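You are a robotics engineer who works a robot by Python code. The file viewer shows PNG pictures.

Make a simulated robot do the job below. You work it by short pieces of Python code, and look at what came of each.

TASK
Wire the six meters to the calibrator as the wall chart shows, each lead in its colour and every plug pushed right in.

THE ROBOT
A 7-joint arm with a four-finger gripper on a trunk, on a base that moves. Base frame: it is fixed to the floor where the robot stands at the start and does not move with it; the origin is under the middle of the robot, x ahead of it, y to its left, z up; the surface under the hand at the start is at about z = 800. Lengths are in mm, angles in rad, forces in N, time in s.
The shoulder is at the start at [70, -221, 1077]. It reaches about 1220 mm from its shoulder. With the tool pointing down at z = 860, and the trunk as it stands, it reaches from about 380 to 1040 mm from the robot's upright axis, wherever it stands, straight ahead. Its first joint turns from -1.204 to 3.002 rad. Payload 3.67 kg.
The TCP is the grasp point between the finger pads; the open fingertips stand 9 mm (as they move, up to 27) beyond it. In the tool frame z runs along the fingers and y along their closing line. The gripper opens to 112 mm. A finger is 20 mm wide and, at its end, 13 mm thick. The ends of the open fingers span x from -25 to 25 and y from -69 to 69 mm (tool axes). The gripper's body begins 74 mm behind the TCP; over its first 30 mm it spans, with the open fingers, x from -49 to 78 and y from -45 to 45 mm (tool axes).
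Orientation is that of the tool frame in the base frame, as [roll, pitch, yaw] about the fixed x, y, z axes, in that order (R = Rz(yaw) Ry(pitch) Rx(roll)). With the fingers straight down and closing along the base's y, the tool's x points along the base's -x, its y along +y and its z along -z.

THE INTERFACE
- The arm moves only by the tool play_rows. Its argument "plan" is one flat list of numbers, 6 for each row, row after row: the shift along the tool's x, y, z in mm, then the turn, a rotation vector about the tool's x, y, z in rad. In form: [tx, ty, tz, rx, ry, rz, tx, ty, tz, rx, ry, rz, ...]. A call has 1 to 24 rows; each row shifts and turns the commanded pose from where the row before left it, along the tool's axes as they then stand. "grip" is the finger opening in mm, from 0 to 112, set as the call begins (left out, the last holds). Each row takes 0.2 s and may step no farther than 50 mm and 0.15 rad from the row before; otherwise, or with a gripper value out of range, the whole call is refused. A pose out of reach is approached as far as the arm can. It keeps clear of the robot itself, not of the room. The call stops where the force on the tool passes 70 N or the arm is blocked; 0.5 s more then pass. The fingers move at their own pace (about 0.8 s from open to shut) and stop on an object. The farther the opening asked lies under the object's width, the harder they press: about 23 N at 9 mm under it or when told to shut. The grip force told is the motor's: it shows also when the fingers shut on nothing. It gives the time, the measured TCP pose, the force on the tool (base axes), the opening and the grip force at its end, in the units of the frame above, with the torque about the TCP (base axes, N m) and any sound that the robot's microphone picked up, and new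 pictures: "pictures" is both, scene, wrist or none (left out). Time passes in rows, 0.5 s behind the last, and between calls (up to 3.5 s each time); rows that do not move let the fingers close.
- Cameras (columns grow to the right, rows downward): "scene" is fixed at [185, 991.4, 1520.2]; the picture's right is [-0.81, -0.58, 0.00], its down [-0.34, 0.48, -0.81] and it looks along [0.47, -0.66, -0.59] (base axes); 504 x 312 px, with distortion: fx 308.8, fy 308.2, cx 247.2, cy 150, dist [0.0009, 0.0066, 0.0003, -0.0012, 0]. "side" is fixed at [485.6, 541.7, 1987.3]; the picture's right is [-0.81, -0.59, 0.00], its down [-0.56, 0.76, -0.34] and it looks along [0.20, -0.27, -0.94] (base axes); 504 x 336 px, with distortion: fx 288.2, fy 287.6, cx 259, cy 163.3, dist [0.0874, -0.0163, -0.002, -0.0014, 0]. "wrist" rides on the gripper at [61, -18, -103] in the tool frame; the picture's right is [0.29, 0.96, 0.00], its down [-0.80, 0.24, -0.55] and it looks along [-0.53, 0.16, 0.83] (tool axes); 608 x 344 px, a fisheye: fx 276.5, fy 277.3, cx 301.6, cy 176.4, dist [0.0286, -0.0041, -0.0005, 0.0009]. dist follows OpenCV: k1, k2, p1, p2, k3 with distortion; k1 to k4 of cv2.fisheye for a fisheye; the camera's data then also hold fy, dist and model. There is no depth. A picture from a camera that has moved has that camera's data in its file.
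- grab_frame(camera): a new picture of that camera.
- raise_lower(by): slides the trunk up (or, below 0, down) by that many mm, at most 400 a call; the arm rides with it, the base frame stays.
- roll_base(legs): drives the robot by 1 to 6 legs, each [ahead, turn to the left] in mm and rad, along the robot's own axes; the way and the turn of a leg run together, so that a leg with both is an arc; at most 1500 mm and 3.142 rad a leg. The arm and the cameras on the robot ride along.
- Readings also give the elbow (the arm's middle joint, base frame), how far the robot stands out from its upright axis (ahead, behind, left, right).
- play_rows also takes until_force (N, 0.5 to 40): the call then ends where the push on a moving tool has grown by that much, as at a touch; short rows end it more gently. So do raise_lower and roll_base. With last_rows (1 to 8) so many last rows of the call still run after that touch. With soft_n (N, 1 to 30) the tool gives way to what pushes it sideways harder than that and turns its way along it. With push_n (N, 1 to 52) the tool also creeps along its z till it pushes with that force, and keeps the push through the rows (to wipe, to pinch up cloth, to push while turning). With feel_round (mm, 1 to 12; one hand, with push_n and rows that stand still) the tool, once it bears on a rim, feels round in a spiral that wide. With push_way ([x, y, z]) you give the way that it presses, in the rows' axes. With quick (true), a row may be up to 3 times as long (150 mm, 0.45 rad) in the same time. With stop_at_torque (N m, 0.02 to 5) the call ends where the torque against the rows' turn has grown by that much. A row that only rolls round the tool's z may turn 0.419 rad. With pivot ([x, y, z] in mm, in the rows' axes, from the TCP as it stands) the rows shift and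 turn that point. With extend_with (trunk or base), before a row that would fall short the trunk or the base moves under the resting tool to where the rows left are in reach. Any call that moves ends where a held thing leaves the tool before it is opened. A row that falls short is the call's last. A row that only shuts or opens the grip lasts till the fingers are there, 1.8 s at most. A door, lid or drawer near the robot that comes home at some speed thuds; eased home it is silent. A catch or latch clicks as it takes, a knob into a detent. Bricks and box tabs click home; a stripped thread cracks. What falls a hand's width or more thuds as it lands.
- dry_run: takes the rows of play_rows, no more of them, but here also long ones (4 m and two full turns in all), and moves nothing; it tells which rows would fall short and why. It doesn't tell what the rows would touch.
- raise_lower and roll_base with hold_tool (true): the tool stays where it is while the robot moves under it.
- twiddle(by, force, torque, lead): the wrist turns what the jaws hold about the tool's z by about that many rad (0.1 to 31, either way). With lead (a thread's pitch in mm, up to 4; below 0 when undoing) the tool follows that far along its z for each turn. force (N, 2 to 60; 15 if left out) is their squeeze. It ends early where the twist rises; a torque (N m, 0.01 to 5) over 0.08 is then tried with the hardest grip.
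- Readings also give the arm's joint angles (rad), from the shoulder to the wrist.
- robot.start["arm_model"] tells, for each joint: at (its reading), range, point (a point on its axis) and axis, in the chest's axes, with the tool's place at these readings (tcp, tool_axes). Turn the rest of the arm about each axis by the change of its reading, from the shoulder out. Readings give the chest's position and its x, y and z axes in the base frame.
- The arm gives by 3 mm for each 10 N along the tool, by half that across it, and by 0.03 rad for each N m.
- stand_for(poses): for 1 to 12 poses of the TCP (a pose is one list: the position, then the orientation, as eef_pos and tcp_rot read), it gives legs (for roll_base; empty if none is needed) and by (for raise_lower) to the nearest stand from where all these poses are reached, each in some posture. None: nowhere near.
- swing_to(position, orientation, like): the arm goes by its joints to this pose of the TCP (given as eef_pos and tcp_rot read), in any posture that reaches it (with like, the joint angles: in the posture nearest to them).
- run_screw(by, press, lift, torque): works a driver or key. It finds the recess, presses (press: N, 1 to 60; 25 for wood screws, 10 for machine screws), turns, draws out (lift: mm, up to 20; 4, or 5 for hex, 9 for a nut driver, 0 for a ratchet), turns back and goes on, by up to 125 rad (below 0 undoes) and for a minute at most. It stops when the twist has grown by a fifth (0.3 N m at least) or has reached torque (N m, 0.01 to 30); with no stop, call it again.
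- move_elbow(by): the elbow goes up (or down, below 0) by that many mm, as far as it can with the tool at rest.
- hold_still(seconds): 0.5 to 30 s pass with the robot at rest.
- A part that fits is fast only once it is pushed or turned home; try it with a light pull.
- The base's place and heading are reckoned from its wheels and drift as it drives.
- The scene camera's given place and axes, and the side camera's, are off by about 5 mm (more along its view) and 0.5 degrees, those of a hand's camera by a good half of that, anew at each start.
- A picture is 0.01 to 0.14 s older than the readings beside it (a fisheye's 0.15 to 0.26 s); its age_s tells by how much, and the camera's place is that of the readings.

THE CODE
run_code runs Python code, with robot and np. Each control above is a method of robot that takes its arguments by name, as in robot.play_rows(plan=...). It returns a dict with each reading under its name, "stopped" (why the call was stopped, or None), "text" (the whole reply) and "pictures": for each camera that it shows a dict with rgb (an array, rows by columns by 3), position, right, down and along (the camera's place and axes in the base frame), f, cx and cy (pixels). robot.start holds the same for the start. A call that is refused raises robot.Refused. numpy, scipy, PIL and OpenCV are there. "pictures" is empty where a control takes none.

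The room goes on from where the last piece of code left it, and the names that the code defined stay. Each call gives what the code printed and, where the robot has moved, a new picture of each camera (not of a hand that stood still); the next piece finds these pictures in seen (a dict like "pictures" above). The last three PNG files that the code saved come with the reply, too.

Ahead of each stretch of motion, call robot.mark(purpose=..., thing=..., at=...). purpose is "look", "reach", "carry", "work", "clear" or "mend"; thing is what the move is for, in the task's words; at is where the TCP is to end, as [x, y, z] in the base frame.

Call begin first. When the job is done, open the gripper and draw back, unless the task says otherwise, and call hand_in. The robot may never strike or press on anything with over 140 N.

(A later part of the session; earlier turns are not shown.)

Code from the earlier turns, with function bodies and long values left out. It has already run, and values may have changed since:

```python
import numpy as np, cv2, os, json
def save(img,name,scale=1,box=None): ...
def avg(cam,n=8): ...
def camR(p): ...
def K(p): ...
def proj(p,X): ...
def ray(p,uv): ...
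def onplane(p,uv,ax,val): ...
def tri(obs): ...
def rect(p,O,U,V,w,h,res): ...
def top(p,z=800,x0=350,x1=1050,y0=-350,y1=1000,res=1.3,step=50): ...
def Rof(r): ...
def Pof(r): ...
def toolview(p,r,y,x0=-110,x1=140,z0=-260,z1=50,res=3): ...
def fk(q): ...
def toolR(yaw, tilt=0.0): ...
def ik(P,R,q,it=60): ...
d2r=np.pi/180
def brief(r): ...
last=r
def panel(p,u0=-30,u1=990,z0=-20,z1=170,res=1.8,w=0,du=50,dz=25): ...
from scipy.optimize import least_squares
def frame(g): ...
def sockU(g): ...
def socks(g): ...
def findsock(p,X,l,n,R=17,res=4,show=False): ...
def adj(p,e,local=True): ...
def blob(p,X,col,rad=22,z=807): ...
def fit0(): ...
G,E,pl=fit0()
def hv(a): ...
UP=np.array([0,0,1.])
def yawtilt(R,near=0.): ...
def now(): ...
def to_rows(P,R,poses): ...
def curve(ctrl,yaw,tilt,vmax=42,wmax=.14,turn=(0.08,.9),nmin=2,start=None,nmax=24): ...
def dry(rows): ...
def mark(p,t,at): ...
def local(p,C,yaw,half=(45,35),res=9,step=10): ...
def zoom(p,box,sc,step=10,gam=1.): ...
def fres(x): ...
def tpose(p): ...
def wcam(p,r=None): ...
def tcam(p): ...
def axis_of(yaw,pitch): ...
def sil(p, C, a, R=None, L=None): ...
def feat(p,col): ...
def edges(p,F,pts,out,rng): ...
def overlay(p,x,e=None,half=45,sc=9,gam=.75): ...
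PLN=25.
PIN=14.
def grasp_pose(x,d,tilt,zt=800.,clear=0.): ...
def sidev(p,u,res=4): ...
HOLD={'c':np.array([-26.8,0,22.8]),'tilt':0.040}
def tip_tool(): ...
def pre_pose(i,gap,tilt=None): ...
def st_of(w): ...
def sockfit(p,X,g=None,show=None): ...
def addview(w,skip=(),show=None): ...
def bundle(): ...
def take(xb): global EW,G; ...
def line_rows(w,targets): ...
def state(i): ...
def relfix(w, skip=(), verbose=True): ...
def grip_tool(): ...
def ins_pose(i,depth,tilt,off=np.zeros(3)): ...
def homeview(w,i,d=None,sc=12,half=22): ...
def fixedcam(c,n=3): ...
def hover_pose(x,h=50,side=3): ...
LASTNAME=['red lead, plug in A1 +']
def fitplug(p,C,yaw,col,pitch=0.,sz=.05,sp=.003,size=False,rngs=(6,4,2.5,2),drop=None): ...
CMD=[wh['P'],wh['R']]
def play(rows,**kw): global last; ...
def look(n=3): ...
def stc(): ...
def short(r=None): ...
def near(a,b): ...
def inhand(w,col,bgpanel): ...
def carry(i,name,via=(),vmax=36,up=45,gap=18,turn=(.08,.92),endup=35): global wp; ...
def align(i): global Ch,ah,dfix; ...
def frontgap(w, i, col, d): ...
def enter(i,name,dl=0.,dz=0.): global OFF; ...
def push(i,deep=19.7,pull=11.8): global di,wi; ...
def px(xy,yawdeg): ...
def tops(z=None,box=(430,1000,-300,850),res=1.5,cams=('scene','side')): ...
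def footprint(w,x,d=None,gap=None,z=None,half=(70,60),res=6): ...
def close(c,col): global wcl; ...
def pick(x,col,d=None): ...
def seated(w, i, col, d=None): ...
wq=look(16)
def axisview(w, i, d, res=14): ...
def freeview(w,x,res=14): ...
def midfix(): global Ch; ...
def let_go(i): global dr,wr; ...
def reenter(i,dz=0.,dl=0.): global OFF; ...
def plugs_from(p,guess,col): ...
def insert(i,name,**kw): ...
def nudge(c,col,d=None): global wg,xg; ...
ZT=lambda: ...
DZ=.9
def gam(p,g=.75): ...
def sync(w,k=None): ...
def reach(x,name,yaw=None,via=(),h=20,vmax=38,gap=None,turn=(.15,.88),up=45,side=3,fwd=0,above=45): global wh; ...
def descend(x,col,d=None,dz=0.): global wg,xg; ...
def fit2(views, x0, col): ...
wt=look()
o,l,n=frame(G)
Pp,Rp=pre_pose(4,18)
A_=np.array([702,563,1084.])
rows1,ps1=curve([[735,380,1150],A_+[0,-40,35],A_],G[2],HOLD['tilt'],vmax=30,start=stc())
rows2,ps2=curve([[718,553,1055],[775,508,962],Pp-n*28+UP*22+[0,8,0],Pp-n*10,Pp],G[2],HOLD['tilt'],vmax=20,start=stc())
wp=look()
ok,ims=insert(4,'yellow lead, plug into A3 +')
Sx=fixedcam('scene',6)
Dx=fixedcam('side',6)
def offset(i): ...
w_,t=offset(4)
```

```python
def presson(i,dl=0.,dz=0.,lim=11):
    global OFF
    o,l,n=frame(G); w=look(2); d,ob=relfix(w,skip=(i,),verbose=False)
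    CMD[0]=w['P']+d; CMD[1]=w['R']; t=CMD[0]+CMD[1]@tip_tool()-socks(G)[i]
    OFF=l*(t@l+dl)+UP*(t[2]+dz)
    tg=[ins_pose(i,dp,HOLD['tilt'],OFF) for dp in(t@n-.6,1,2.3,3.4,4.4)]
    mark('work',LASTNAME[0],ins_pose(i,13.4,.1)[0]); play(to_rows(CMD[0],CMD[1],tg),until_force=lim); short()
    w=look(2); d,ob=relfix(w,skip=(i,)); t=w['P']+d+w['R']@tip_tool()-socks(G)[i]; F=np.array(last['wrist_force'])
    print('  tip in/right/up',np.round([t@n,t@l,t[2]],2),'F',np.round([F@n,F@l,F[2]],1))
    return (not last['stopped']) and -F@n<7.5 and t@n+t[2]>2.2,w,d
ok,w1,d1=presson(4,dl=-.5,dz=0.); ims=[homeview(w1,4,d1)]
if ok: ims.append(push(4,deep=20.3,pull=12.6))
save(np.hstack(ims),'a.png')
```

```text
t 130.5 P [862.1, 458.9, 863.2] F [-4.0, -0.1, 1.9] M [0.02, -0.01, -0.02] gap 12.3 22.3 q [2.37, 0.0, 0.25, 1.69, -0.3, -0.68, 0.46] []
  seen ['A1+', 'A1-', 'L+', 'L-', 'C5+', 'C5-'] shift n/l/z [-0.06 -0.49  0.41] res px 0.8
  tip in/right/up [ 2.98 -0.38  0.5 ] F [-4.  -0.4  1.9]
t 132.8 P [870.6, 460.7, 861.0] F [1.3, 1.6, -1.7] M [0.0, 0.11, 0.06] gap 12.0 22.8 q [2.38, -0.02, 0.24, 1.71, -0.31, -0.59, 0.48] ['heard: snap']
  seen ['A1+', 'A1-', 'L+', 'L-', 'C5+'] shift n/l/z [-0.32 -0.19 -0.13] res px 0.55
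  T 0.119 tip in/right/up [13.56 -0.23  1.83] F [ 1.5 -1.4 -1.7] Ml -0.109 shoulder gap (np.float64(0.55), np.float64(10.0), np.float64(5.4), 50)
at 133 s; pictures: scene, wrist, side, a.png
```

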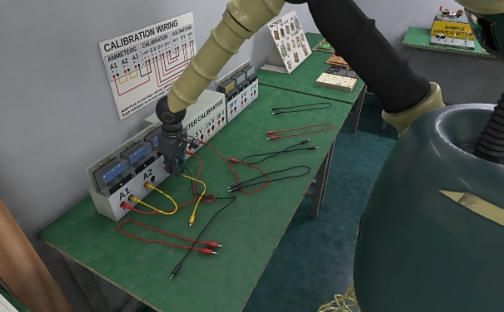

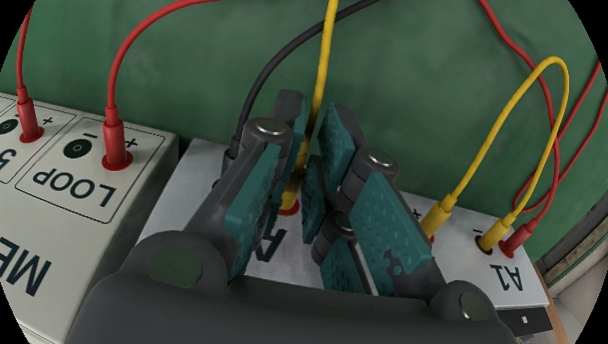

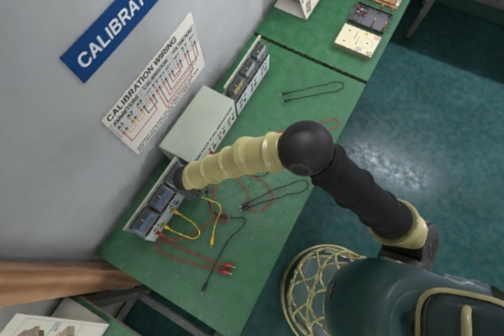

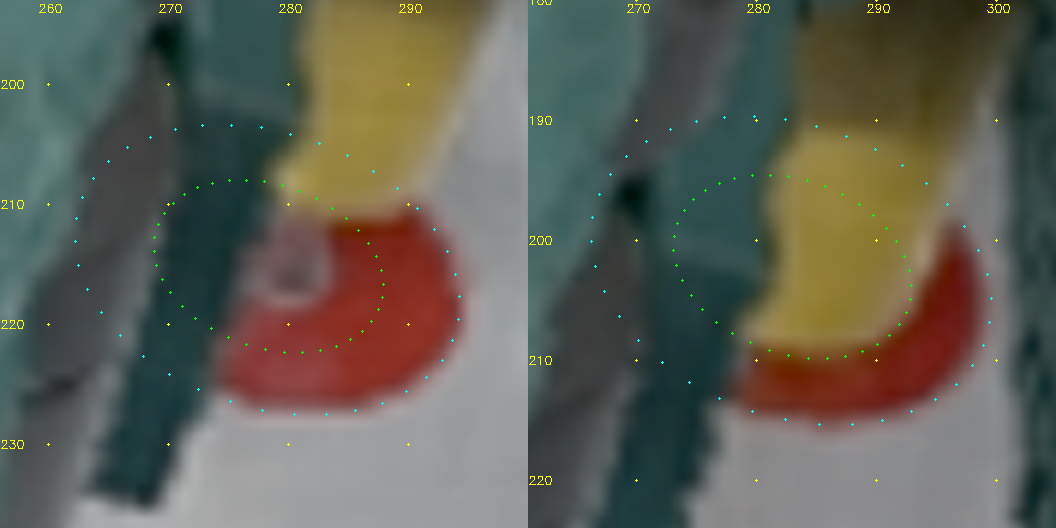

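```python
def insert(i,name,**kw):
    LASTNAME[0]=name
    ok,w1,d1=enter(i,name,dz=DZ,**kw); ims=[homeview(w1,i,d1)]
    if ok: ims.append(push(i,deep=20.9,pull=12.5))
    return ok,ims
def enter(i,name,dl=0.,dz=0.):
    global OFF
    o,l,n=frame(G); HOLD['c']=np.array([Ch[0],0,Ch[2]])
    meas=wp['P']+dfix*[1,1,0]; err=meas-CMD[0]
    zs=(wp['P'][2]-CMD[0][2])+dfix[2]
    err[2]=.7*zs+.3*HOLD['zoff']
    err+=n*(zs-err[2])
    CMD[0]=CMD[0]+err; CMD[1]=wp['R']
    OFF=l*(dl-.15-.5*(Ch[1]+ah[1]*26+.5)*-1)+UP*dz
    tg=[ins_pose(i,dp,HOLD['tilt'],OFF) for dp in(-14,-8,-3.5,-1,.8,2.4,4)]
    mark('work',name,ins_pose(i,13.4,.1)[0]); play(to_rows(CMD[0],CMD[1],tg),until_force=10.5); short()
    w=look(2); d,ob=relfix(w,skip=(i,)); t=w['P']+d+w['R']@tip_tool()-socks(G)[i]; F=np.array(last['wrist_force'])
    print('  tip in/right/up',np.round([t@n,t@l,t[2]],2),'F',np.round([F@n,F@l,F[2]],1))
    return (not last['stopped']) and -F@n<7 and t@n+t[2]>1.9,w,d
DZ=.75
def fixedplug(xy,col,yawdeg,show=True):
    Sx=fixedcam('scene',5); Dx=fixedcam('side',5); a=blob(Sx,xy,col); b=blob(Dx,xy,col); print('  blobs',a,b)
    c=[q for q in(a,b) if q is not None and np.hypot(*(q[:2]-xy))<14]
    return px(np.mean(c,0)[:2]+hv(yawdeg*d2r)[:2]*2,yawdeg)
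x0=fixedplug(np.array([704,560]),'y',122)
im=let_go(4)
if reach(x0,'yellow lead A2-A3, second plug',via=[[770,500,915]],h=35,side=5,above=30,turn=(.1,.92)):
    x,rms,e=fitplug(wh,x0[:3],x0[3],'y',rngs=(9,6,3,2)); print(np.round(x,2),rms,x[3]/d2r)
    save(np.hstack([overlay(wh,x,e,half=60,sc=7),footprint(wh,x)]),'a.png')
save(im,'b.png')
```

```text
blobs [704.67248766 562.68008248 807.        ] [704.10097645 563.03225685 807.        ]
t 133.4 P [870.6, 460.8, 862.1] F [-0.1, 0.6, -0.4] M [-0.02, -0.06, 0.03] gap 22.0 0.0 q [2.38, -0.02, 0.24, 1.71, -0.31, -0.59, 0.48] []
  seen ['A1+', 'A1-', 'L+', 'L-', 'C5+'] shift n/l/z [-1.11  0.07 -0.29] res px 0.35
  released gap (np.float64(0.86), np.float64(10.4), np.float64(5.5), 45)
A3+ view from normal 45.2 e1 l/z [0.17 0.99] e2 l/z [ 0.99 -0.17] dist 163
t 137.5 P [720.9, 543.9, 862.8] F [0.2, 0.0, -0.8] M [0.03, -0.02, 0.03] gap 22.6 0.2 q [2.29, 0.22, 0.69, 1.91, -0.88, -0.8, -0.89] []
  track err [-0.26 -0.37  0.29] [0.0002 0.0047 0.0053]
[702.71 566.77 806.94   2.1   -0.     5.99  25.  ] (0.2, 32) 120.20057576800677
at 138 s; pictures: scene, wrist, side, a.png, b.png
```

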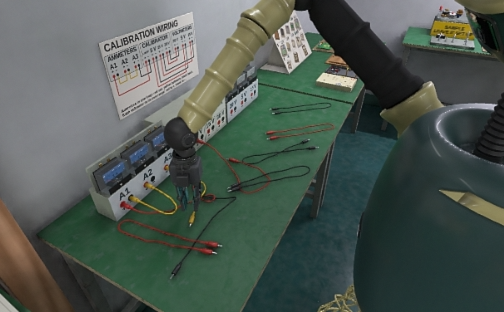

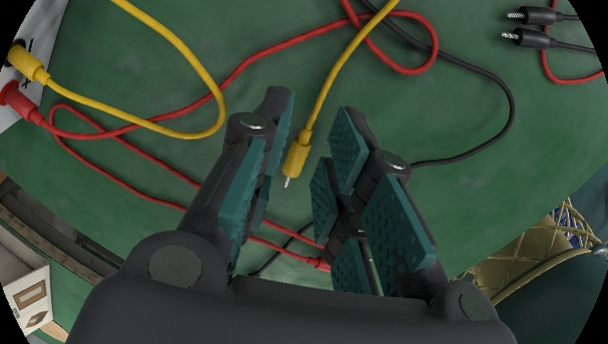

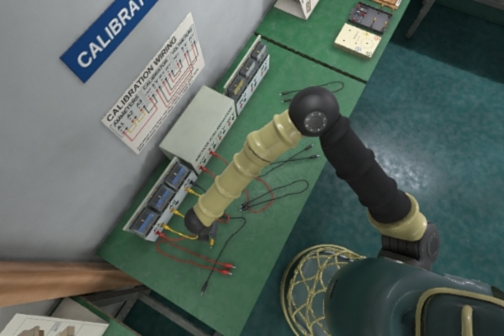

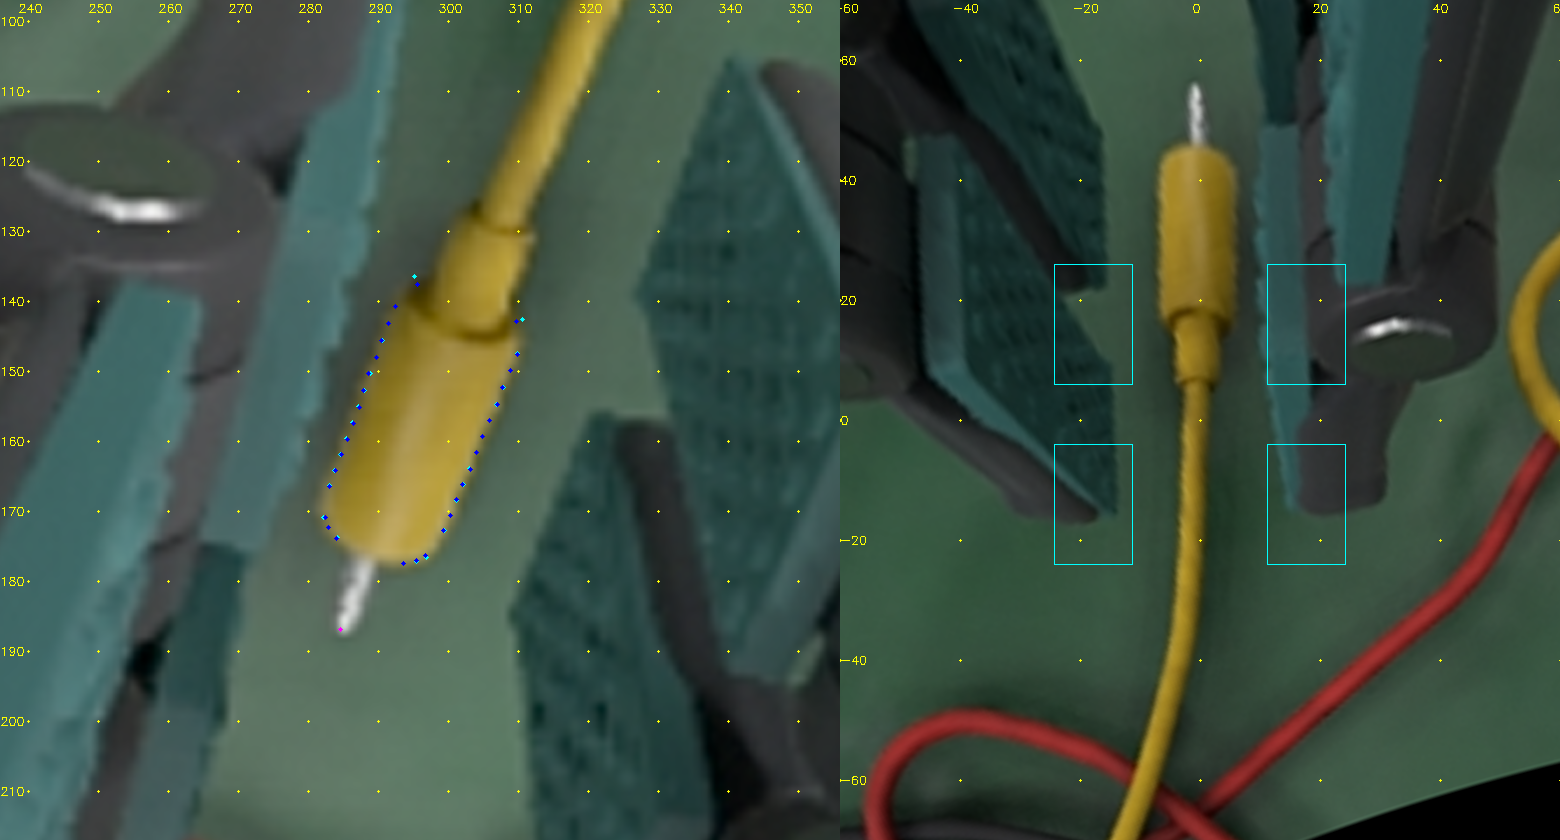

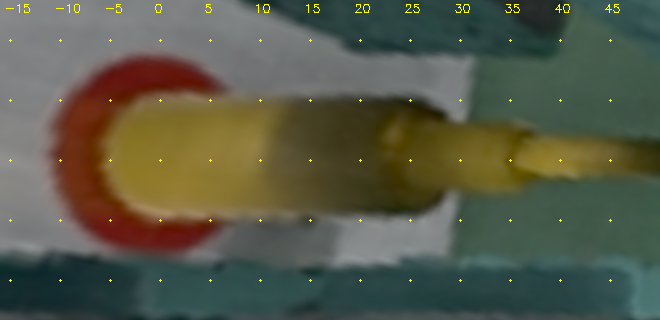

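```python
if pick(x,'y'):
    if carry(3,'yellow lead, plug to A2 -',vmax=25,up=55,endup=25,turn=(.1,.92)):
        ims=[cv2.resize(align(3),(469,528))]; sync(wp,0)
        if abs(Ch[0]-HOLD['c'][0])<3.2 and np.linalg.norm(dfix)<3:
            ok,im2=insert(3,'yellow lead, plug into A2 -'); ims+=im2
        save(np.hstack(ims),'a.png')
        if ok: save(np.vstack([np.hstack([axisview(wi,0,di),axisview(wi,1,di)]),np.hstack([axisview(wi,4,di),axisview(wi,5,di)])]),'b.png')
```

```text
t 138.8 P [716.0, 542.9, 827.5] F [-0.1, 0.7, 0.4] M [0.06, 0.0, 0.01] gap 21.7 0.0 q [2.26, 0.18, 0.65, 1.92, -0.9, -0.72, -0.83] []
  plug in tool [-25.48   0.37  21.99] (0.14, 32) dyaw 0.001 z 827.72 aim 828.21
t 139.3 P [716.2, 542.6, 827.4] F [0.7, 0.4, 1.0] M [0.03, 0.03, 0.01] gap 12.6 22.6 q [2.26, 0.18, 0.65, 1.92, -0.9, -0.72, -0.83] []
  held [-25.85   0.    22.18] 0.047 zoff -0.53 fz 0.93 by picture [-25.92  -0.54  22.18] [-0.999 -0.002  0.047]
t 143.5 P [832.7, 522.4, 861.2] F [-0.5, 0.1, -0.2] M [0.0, 0.01, 0.01] gap 12.6 22.8 q [2.38, -0.09, 0.3, 1.7, -0.25, -0.66, 0.52] []
  seen ['A2-', 'A3+', 'A3-', 'L+', 'L-'] shift n/l/z [0.41 0.21 0.9 ] res px 0.17
  in hand [-25.74  -0.65  22.17] [-0.999 -0.004  0.047] was [-25.85   0.    22.18]
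  track err [-0.1  -0.78 -1.09] [0.0015 0.     0.0043]
t 145.2 P [853.4, 525.1, 862.7] F [-3.8, -0.6, 2.0] M [0.03, -0.03, 0.01] gap 12.6 22.8 q [2.36, -0.09, 0.29, 1.64, -0.24, -0.69, 0.51] []
  seen ['A1+', 'A3+', 'A3-', 'L+', 'L-'] shift n/l/z [-0.95 -0.57  1.  ] res px 0.38
  tip in/right/up [ 2.08 -0.37  1.91] F [-3.8  0.1  2. ]
t 147.5 P [863.7, 526.1, 860.8] F [1.8, 1.9, -1.3] M [0.03, 0.03, 0.08] gap 12.6 23.0 q [2.37, -0.11, 0.28, 1.66, -0.28, -0.61, 0.55] ['heard: snap']
  seen ['A1+', 'A3+', 'A3-', 'L+', 'L-'] shift n/l/z [-1.16 -0.12  0.66] res px 0.18
  T 0.122 tip in/right/up [13.69 -0.43  3.26] F [ 2.  -1.7 -1.3] Ml -0.026 shoulder gap (np.float64(0.46), np.float64(10.2), np.float64(5.7), 71)
A1+ view from normal 58.4 e1 l/z [0.8 0.6] e2 l/z [ 0.6 -0.8] dist 219
A1- view from normal 54.7 e1 l/z [0.72 0.69] e2 l/z [ 0.69 -0.72] dist 198
A3+ view from normal 46.8 e1 l/z [-0.39  0.92] e2 l/z [0.92 0.39] dist 167
A3- view from normal 50.3 e1 l/z [-0.58  0.82] e2 l/z [0.82 0.58] dist 179
at 148 s; pictures: scene, wrist, side, a.png, b.png
```

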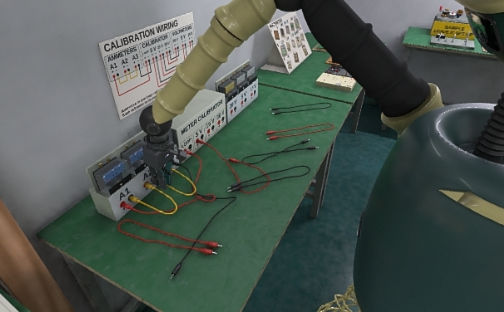

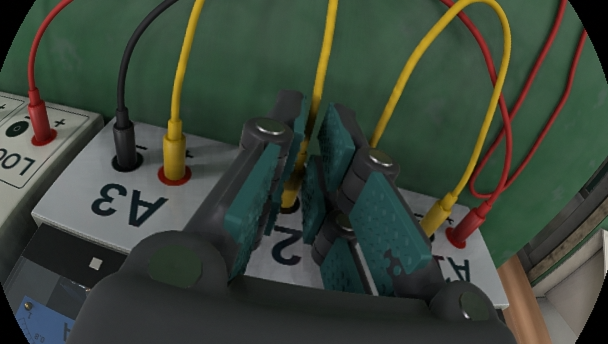

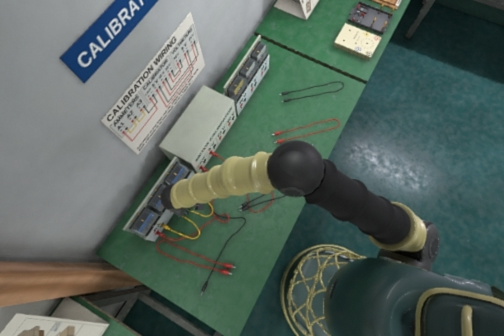

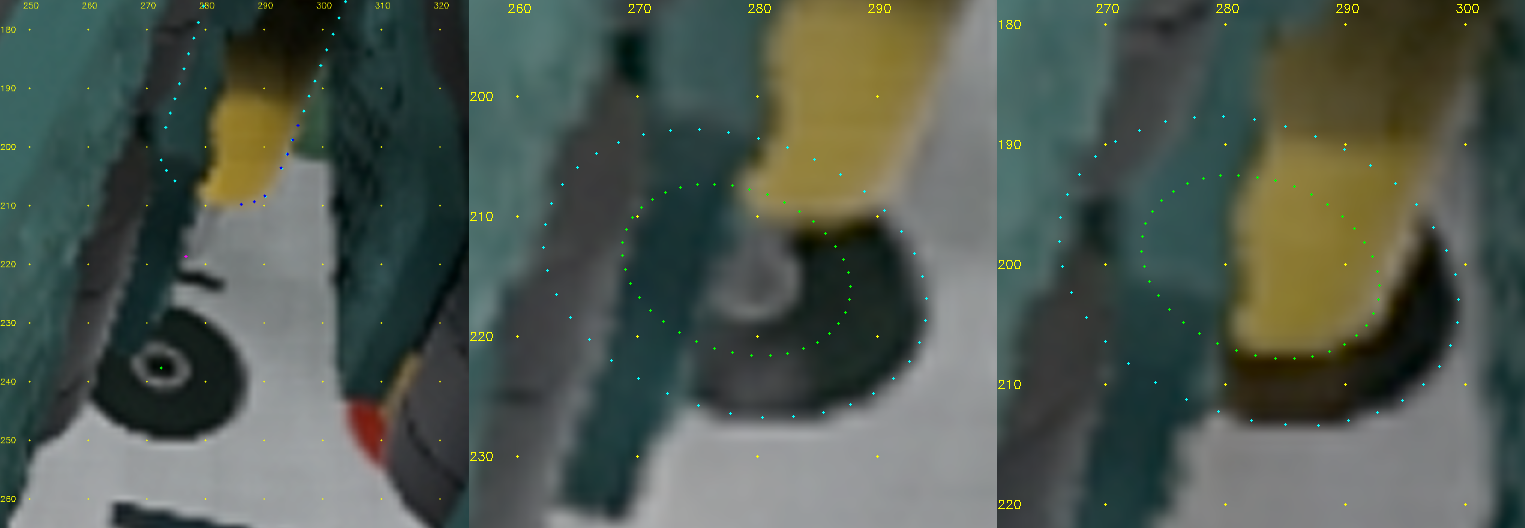

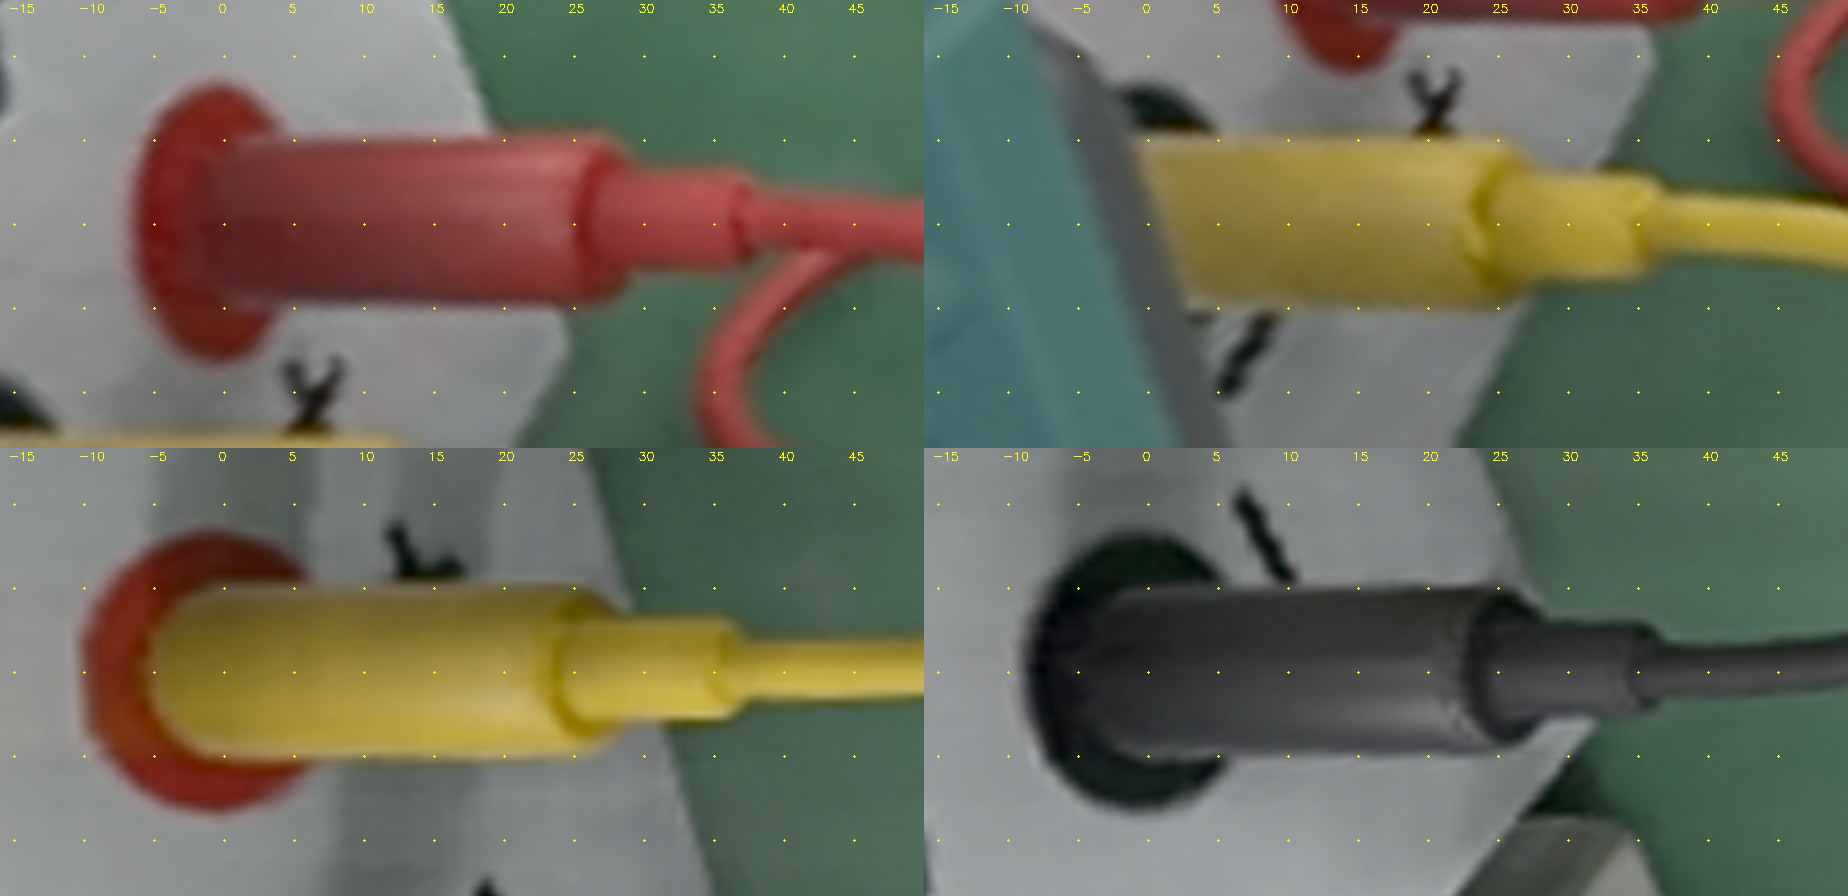

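```python
def regrip_pose(i,out,T=.118,depth_cmd=None):
    HOLD.update(c=np.array([-27.3,0,21.8]),tilt=T)
    return ins_pose(i,13.7-out if depth_cmd is None else depth_cmd,T,UP*.6)
def goto_plug(i,out,name,up=30,gap=20,vmax=22):
    global wq,dq
    o,l,n=frame(G); Pq,Rq=regrip_pose(i,out); P0=CMD[0]; Hq=Pq+UP*14-n*1.5
    rows,ps=curve([P0+UP*up-n*8,Hq+UP*(up-10)-n*8,Hq],G[2],HOLD['tilt'],vmax=vmax,start=stc())
    mark('mend',name,Pq); play(rows,grip=gap); short(); wq=look(); dq,ob=relfix(wq,skip=(i,))
    CMD[0]=wq['P']+dq; CMD[1]=wq['R']
def press_plug(i,out,col,name,extra=6.3):
    global wi,di,OFF
    o,l,n=frame(G); Pq,Rq=regrip_pose(i,out); HOLD['col']=col; LASTNAME[0]=name
    rows,ps=curve([Pq+UP*6,Pq],G[2],HOLD['tilt'],vmax=8,start=stc()); play(rows); short()
    if np.linalg.norm(last['wrist_force'])>4: print('touch'); return
    play([[0]*6],grip=0); short()
    mark('work',name,regrip_pose(i,0)[0])
    tg=[regrip_pose(i,0,depth_cmd=13.7+a) for a in(-out+2.5,(extra-out+2.5)/2,extra,extra,3,.3)]
    play(to_rows(CMD[0],CMD[1],tg)); short(); wi=look(); di,ob=relfix(wi,skip=(i,)); print('  gap',frontgap(wi,i,col,di))
ims=[let_go(3)]
goto_plug(0,2.,'red plug in A1 +')
ims.append(axisview(wq,0,dq,res=10)); print(frontgap(wq,0,'r',dq))
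press_plug(0,2.,'r','red plug in A1 +')
ims.append(let_go(0))
save(np.vstack(ims),'a.png')
```

```text
t 148.1 P [861.4, 526.0, 862.1] F [0.5, 0.4, 0.8] M [-0.01, 0.0, -0.01] gap 22.6 0.1 q [2.37, -0.11, 0.28, 1.66, -0.28, -0.61, 0.55] []
  seen ['A1+', 'A3+', 'A3-', 'L+', 'L-'] shift n/l/z [0.53 0.12 0.14] res px 0.43
  released gap (np.float64(0.46), np.float64(10.0), np.float64(5.5), 75)
A2- view from normal 45.0 e1 l/z [0.17 0.99] e2 l/z [ 0.99 -0.17] dist 163
t 150.4 P [843.1, 655.7, 875.0] F [0.0, 0.2, 0.8] M [0.04, -0.01, 0.0] gap 19.9 0.0 q [2.35, -0.27, 0.35, 1.52, -0.2, -0.7, 0.64] []
  seen ['A2+', 'A2-', 'A3+', 'A3-'] shift n/l/z [-0.54  1.14  1.28] res px 0.17
A1+ view from normal 47.3 e1 l/z [0.15 0.99] e2 l/z [ 0.99 -0.15] dist 176
(np.float64(2.1), np.float64(10.7), np.float64(4.4), 17)
t 151.2 P [844.4, 656.3, 858.2] F [-0.3, 0.1, 0.5] M [0.0, -0.01, 0.0] gap 19.9 0.2 q [2.33, -0.28, 0.35, 1.51, -0.2, -0.69, 0.64] []
t 151.8 P [843.4, 654.7, 858.0] F [-0.7, -0.4, 1.2] M [-0.01, -0.01, 0.02] gap 12.0 22.8 q [2.33, -0.28, 0.35, 1.51, -0.2, -0.68, 0.64] []
t 153.7 P [845.4, 655.8, 858.3] F [-0.9, 0.3, -1.4] M [-0.01, 0.18, 0.0] gap 12.0 23.0 q [2.32, -0.27, 0.35, 1.5, -0.2, -0.7, 0.63] []
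  seen ['A2+', 'A2-', 'A3+'] shift n/l/z [-0.22  0.21 -0.03] res px 0.17
  gap (np.float64(0.05), np.float64(9.9), np.float64(5.8), 20)
t 155.1 P [845.6, 655.3, 858.7] F [0.7, 0.1, -0.8] M [-0.01, 0.0, 0.02] gap 22.0 0.1 q [2.32, -0.27, 0.35, 1.51, -0.2, -0.69, 0.63] []
  seen ['A2+', 'A2-', 'A3+'] shift n/l/z [ 1.33 -0.04  1.51] res px 0.16
  released gap (np.float64(0.15), np.float64(9.9), np.float64(5.7), 19)
A1+ view from normal 44.8 e1 l/z [0.17 0.99] e2 l/z [ 0.99 -0.17] dist 160
at 155 s; pictures: scene, wrist, side, a.png
```

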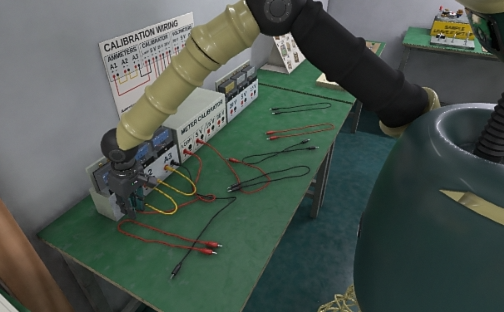

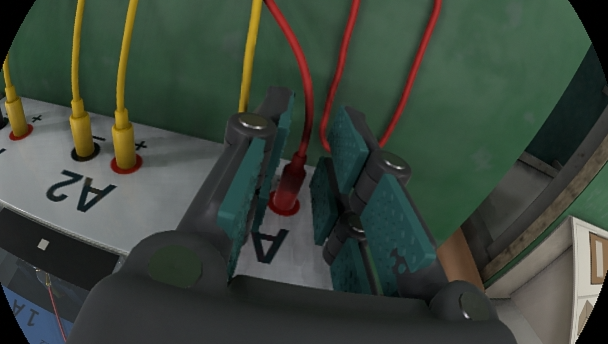

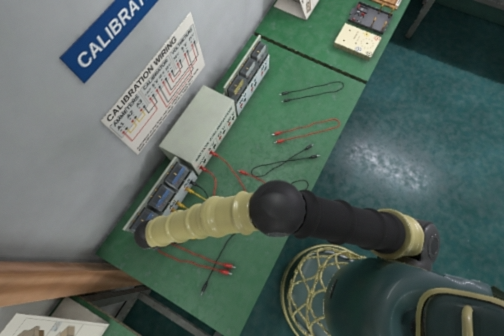

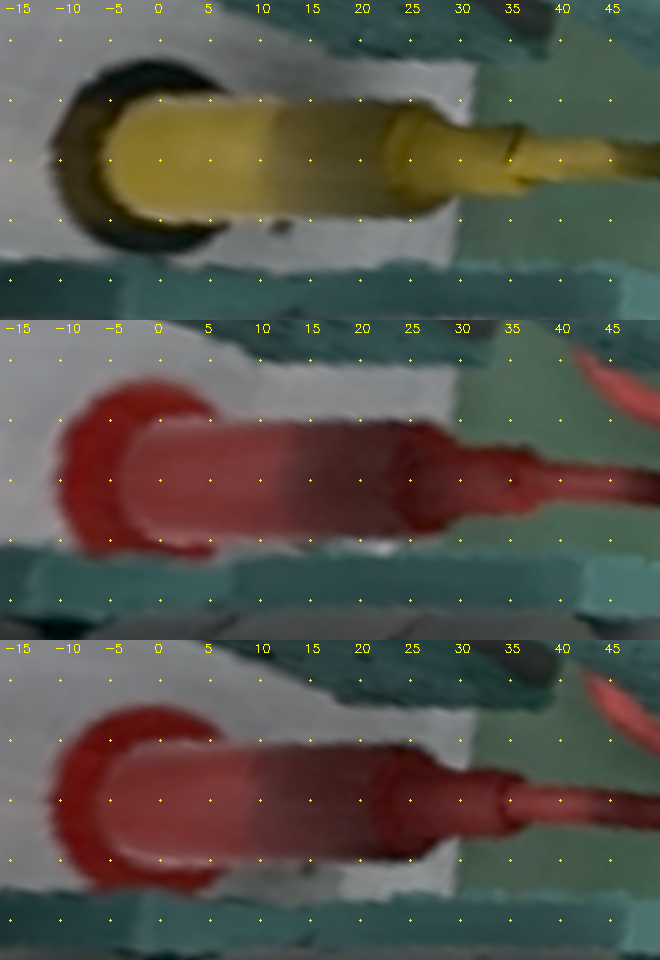

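```python
goto_plug(4,.8,'yellow plug in A3 +',vmax=28)
ims=[axisview(wq,4,dq,res=10)]; g_=frontgap(wq,4,'y',dq); print(g_)
press_plug(4,.8,'y','yellow plug in A3 +')
ims.append(let_go(4))
save(np.vstack(ims),'a.png')
Sx=gam(fixedcam('scene',8)); Dx=gam(fixedcam('side',8))
save(top(Sx,806,480,960,-400,480,2),'b.png'); save(top(Dx,806,480,960,-400,480,2),'c.png')
```

```text
t 157.7 P [867.7, 459.4, 872.9] F [0.2, 0.9, -0.2] M [0.0, 0.01, -0.01] gap 19.8 0.0 q [2.4, -0.02, 0.24, 1.72, -0.3, -0.61, 0.48] []
  seen ['A1+', 'A1-', 'L+', 'L-', 'C5+', 'C5-'] shift n/l/z [-0.26 -1.57  1.52] res px 0.33
A3+ view from normal 47.4 e1 l/z [0.14 0.99] e2 l/z [ 0.99 -0.14] dist 173
(np.float64(0.7), np.float64(10.3), np.float64(5.5), 45)
t 158.5 P [869.4, 460.1, 859.8] F [-0.1, 0.2, 0.5] M [0.02, 0.01, 0.03] gap 19.8 0.0 q [2.38, -0.02, 0.23, 1.72, -0.31, -0.58, 0.48] []
t 159.1 P [869.0, 459.9, 858.2] F [-0.7, 1.4, 0.8] M [0.01, 0.0, 0.03] gap 12.4 22.5 q [2.38, -0.03, 0.23, 1.72, -0.31, -0.57, 0.48] []
t 160.5 P [868.7, 461.4, 858.3] F [-1.4, 2.0, 0.2] M [0.06, 0.09, 0.09] gap 11.9 23.0 q [2.38, -0.03, 0.23, 1.72, -0.3, -0.58, 0.48] []
  seen ['A1+', 'A1-', 'L+', 'L-', 'C5+'] shift n/l/z [ 0.39 -0.15  0.77] res px 0.19
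  gap (np.float64(0.26), np.float64(10.2), np.float64(5.9), 62)
t 161.1 P [870.9, 458.8, 858.3] F [0.0, -0.6, -0.4] M [0.03, -0.02, 0.02] gap 21.9 0.1 q [2.38, -0.03, 0.23, 1.72, -0.3, -0.57, 0.48] []
  seen ['A1+', 'A1-', 'L+', 'L-', 'C5+'] shift n/l/z [-0.09 -1.6   0.37] res px 0.62
  released gap (np.float64(0.37), np.float64(10.4), np.float64(6.0), 63)
A3+ view from normal 44.0 e1 l/z [0.17 0.98] e2 l/z [ 0.98 -0.17] dist 161
at 161 s; pictures: scene, wrist, side, a.png, b.png, c.png
```

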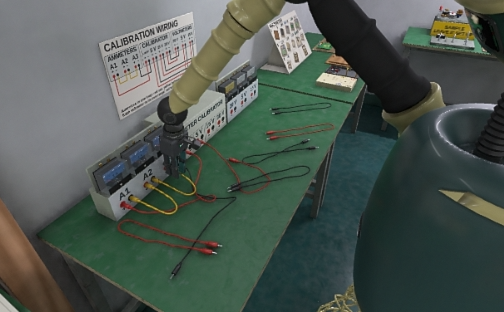

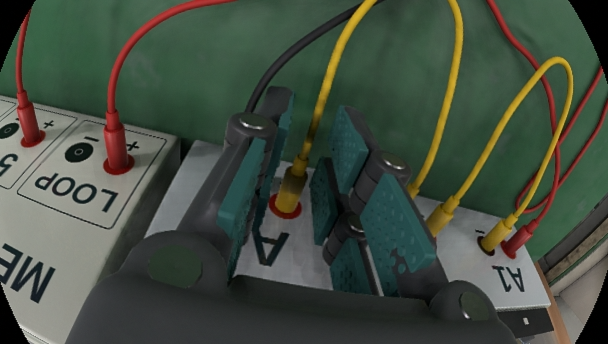

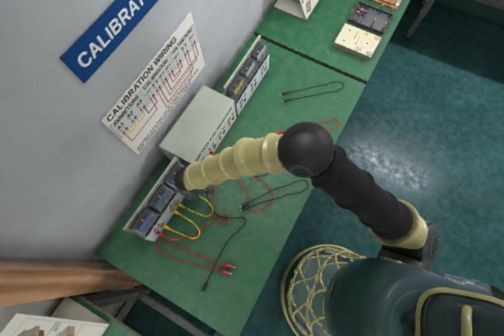

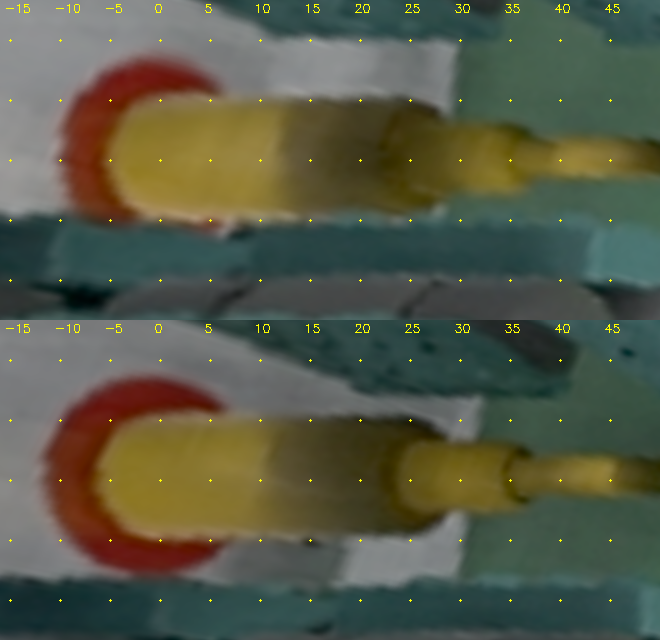

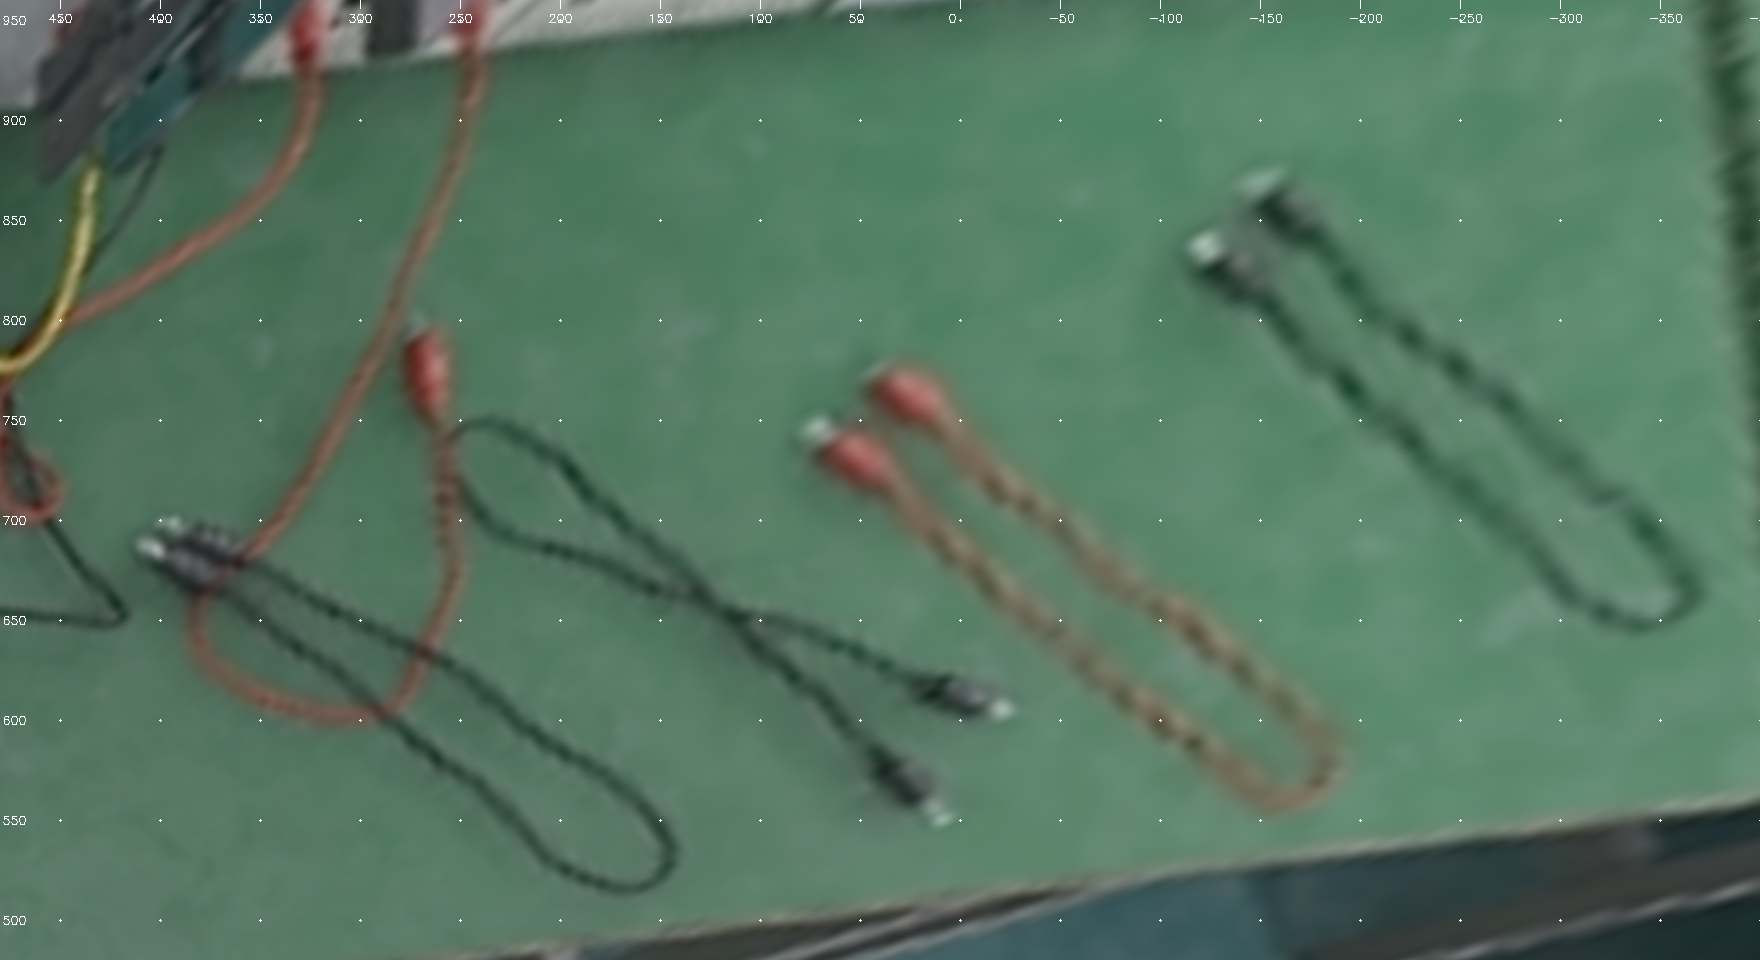

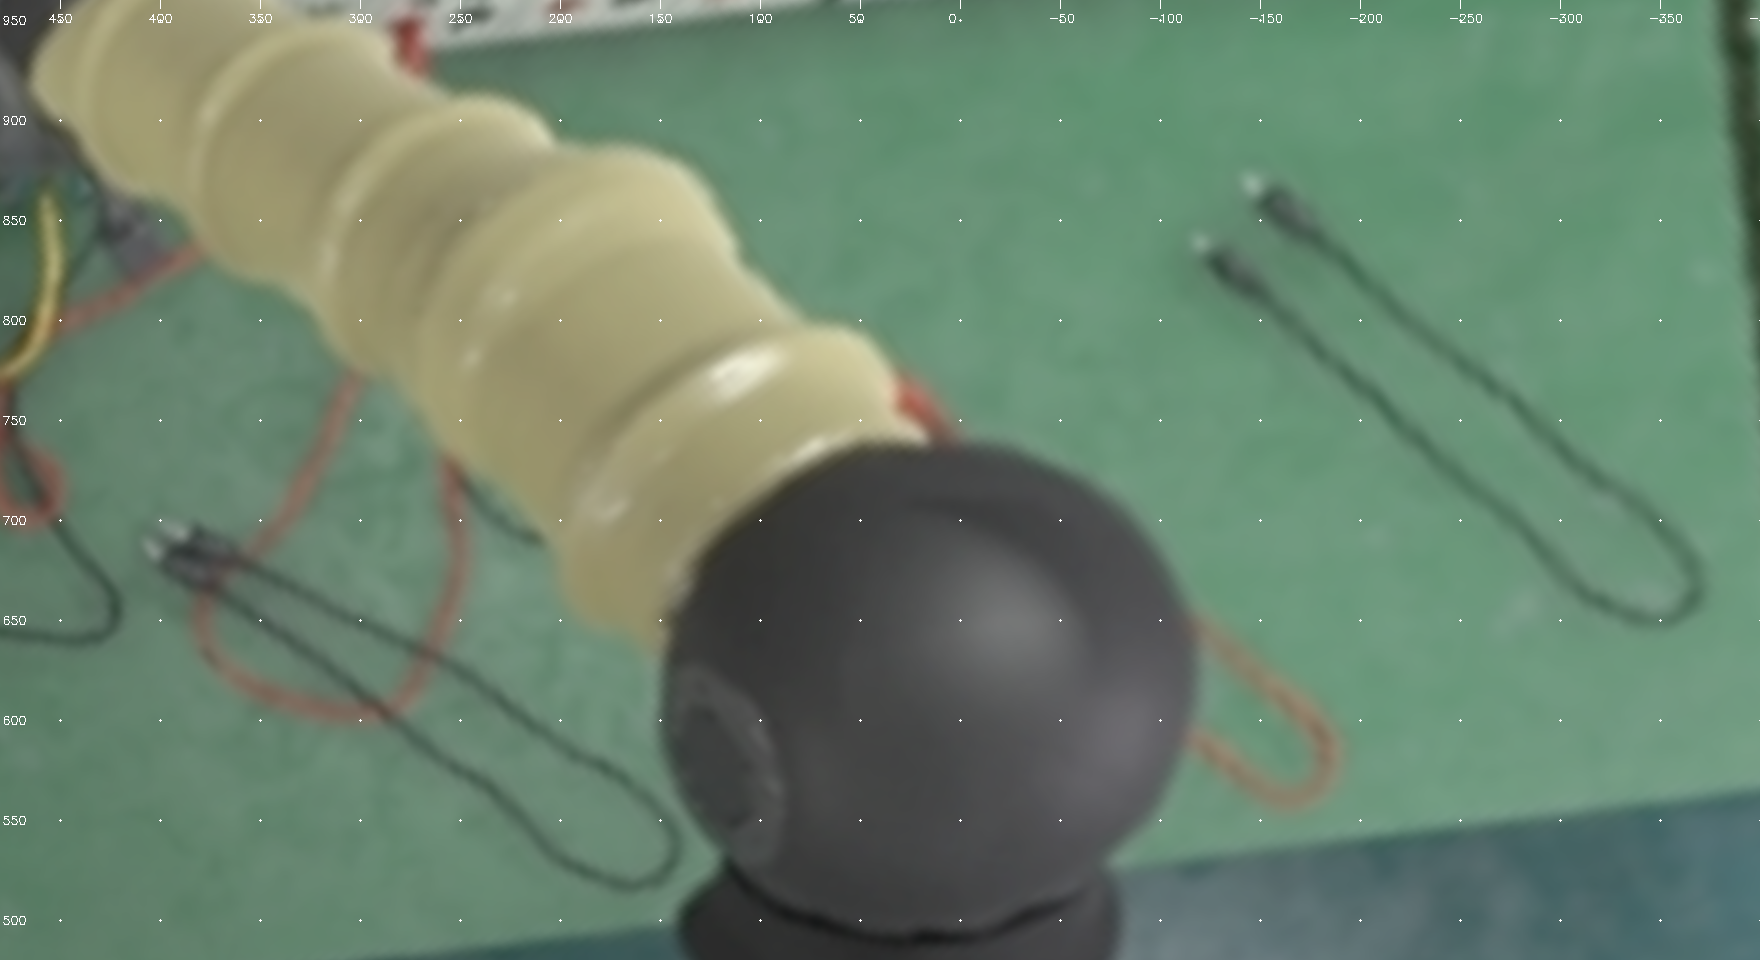

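```python
wt2=wcam(wt)
print(blob(Sx,(825,-133),'k'),blob(Dx,(825,-133),'k'),blob(Dx,(857,-163),'k'))
x0,e=plugs_from(wt2,(825,-133,42),'k'); x0b,e=plugs_from(wt2,(857,-163,42),'k')
if reach(x0,'black lead for 30 V, first plug',via=[[820,150,935]],h=35,side=5,above=35,vmax=42):
    x,rms,e=fitplug(wh,x0[:3],x0[3],'k',rngs=(9,6,3,2)); print(np.round(x,2),rms,x[3]/d2r)
    save(np.hstack([overlay(wh,x,e,half=60,sc=7),footprint(wh,x)]),'a.png')
```

```text
[ 825.17088205 -138.81180681  807.        ] [ 823.63201327 -139.0013404   807.        ] [ 852.25796928 -163.91717181  807.        ]
  plug [ 825.3 -134.4] 50.5 (0.34, 31)
  plug [ 855.7 -160.3] 50.5 (0.51, 32)
t 165.7 P [809.7, -159.1, 860.8] F [0.4, 0.4, 0.0] M [0.01, -0.01, 0.01] gap 21.9 0.0 q [2.75, 0.92, -0.23, 1.67, -0.86, -0.9, -0.8] []
  track err [-1.72 -0.89 -2.25] [ 0.0021 -0.0046 -0.0035]
[ 823.01 -136.43  806.94    0.87   -0.      5.96   24.99] (0.22, 32) 49.573804910646615
at 166 s; pictures: scene, wrist, side, a.png
```

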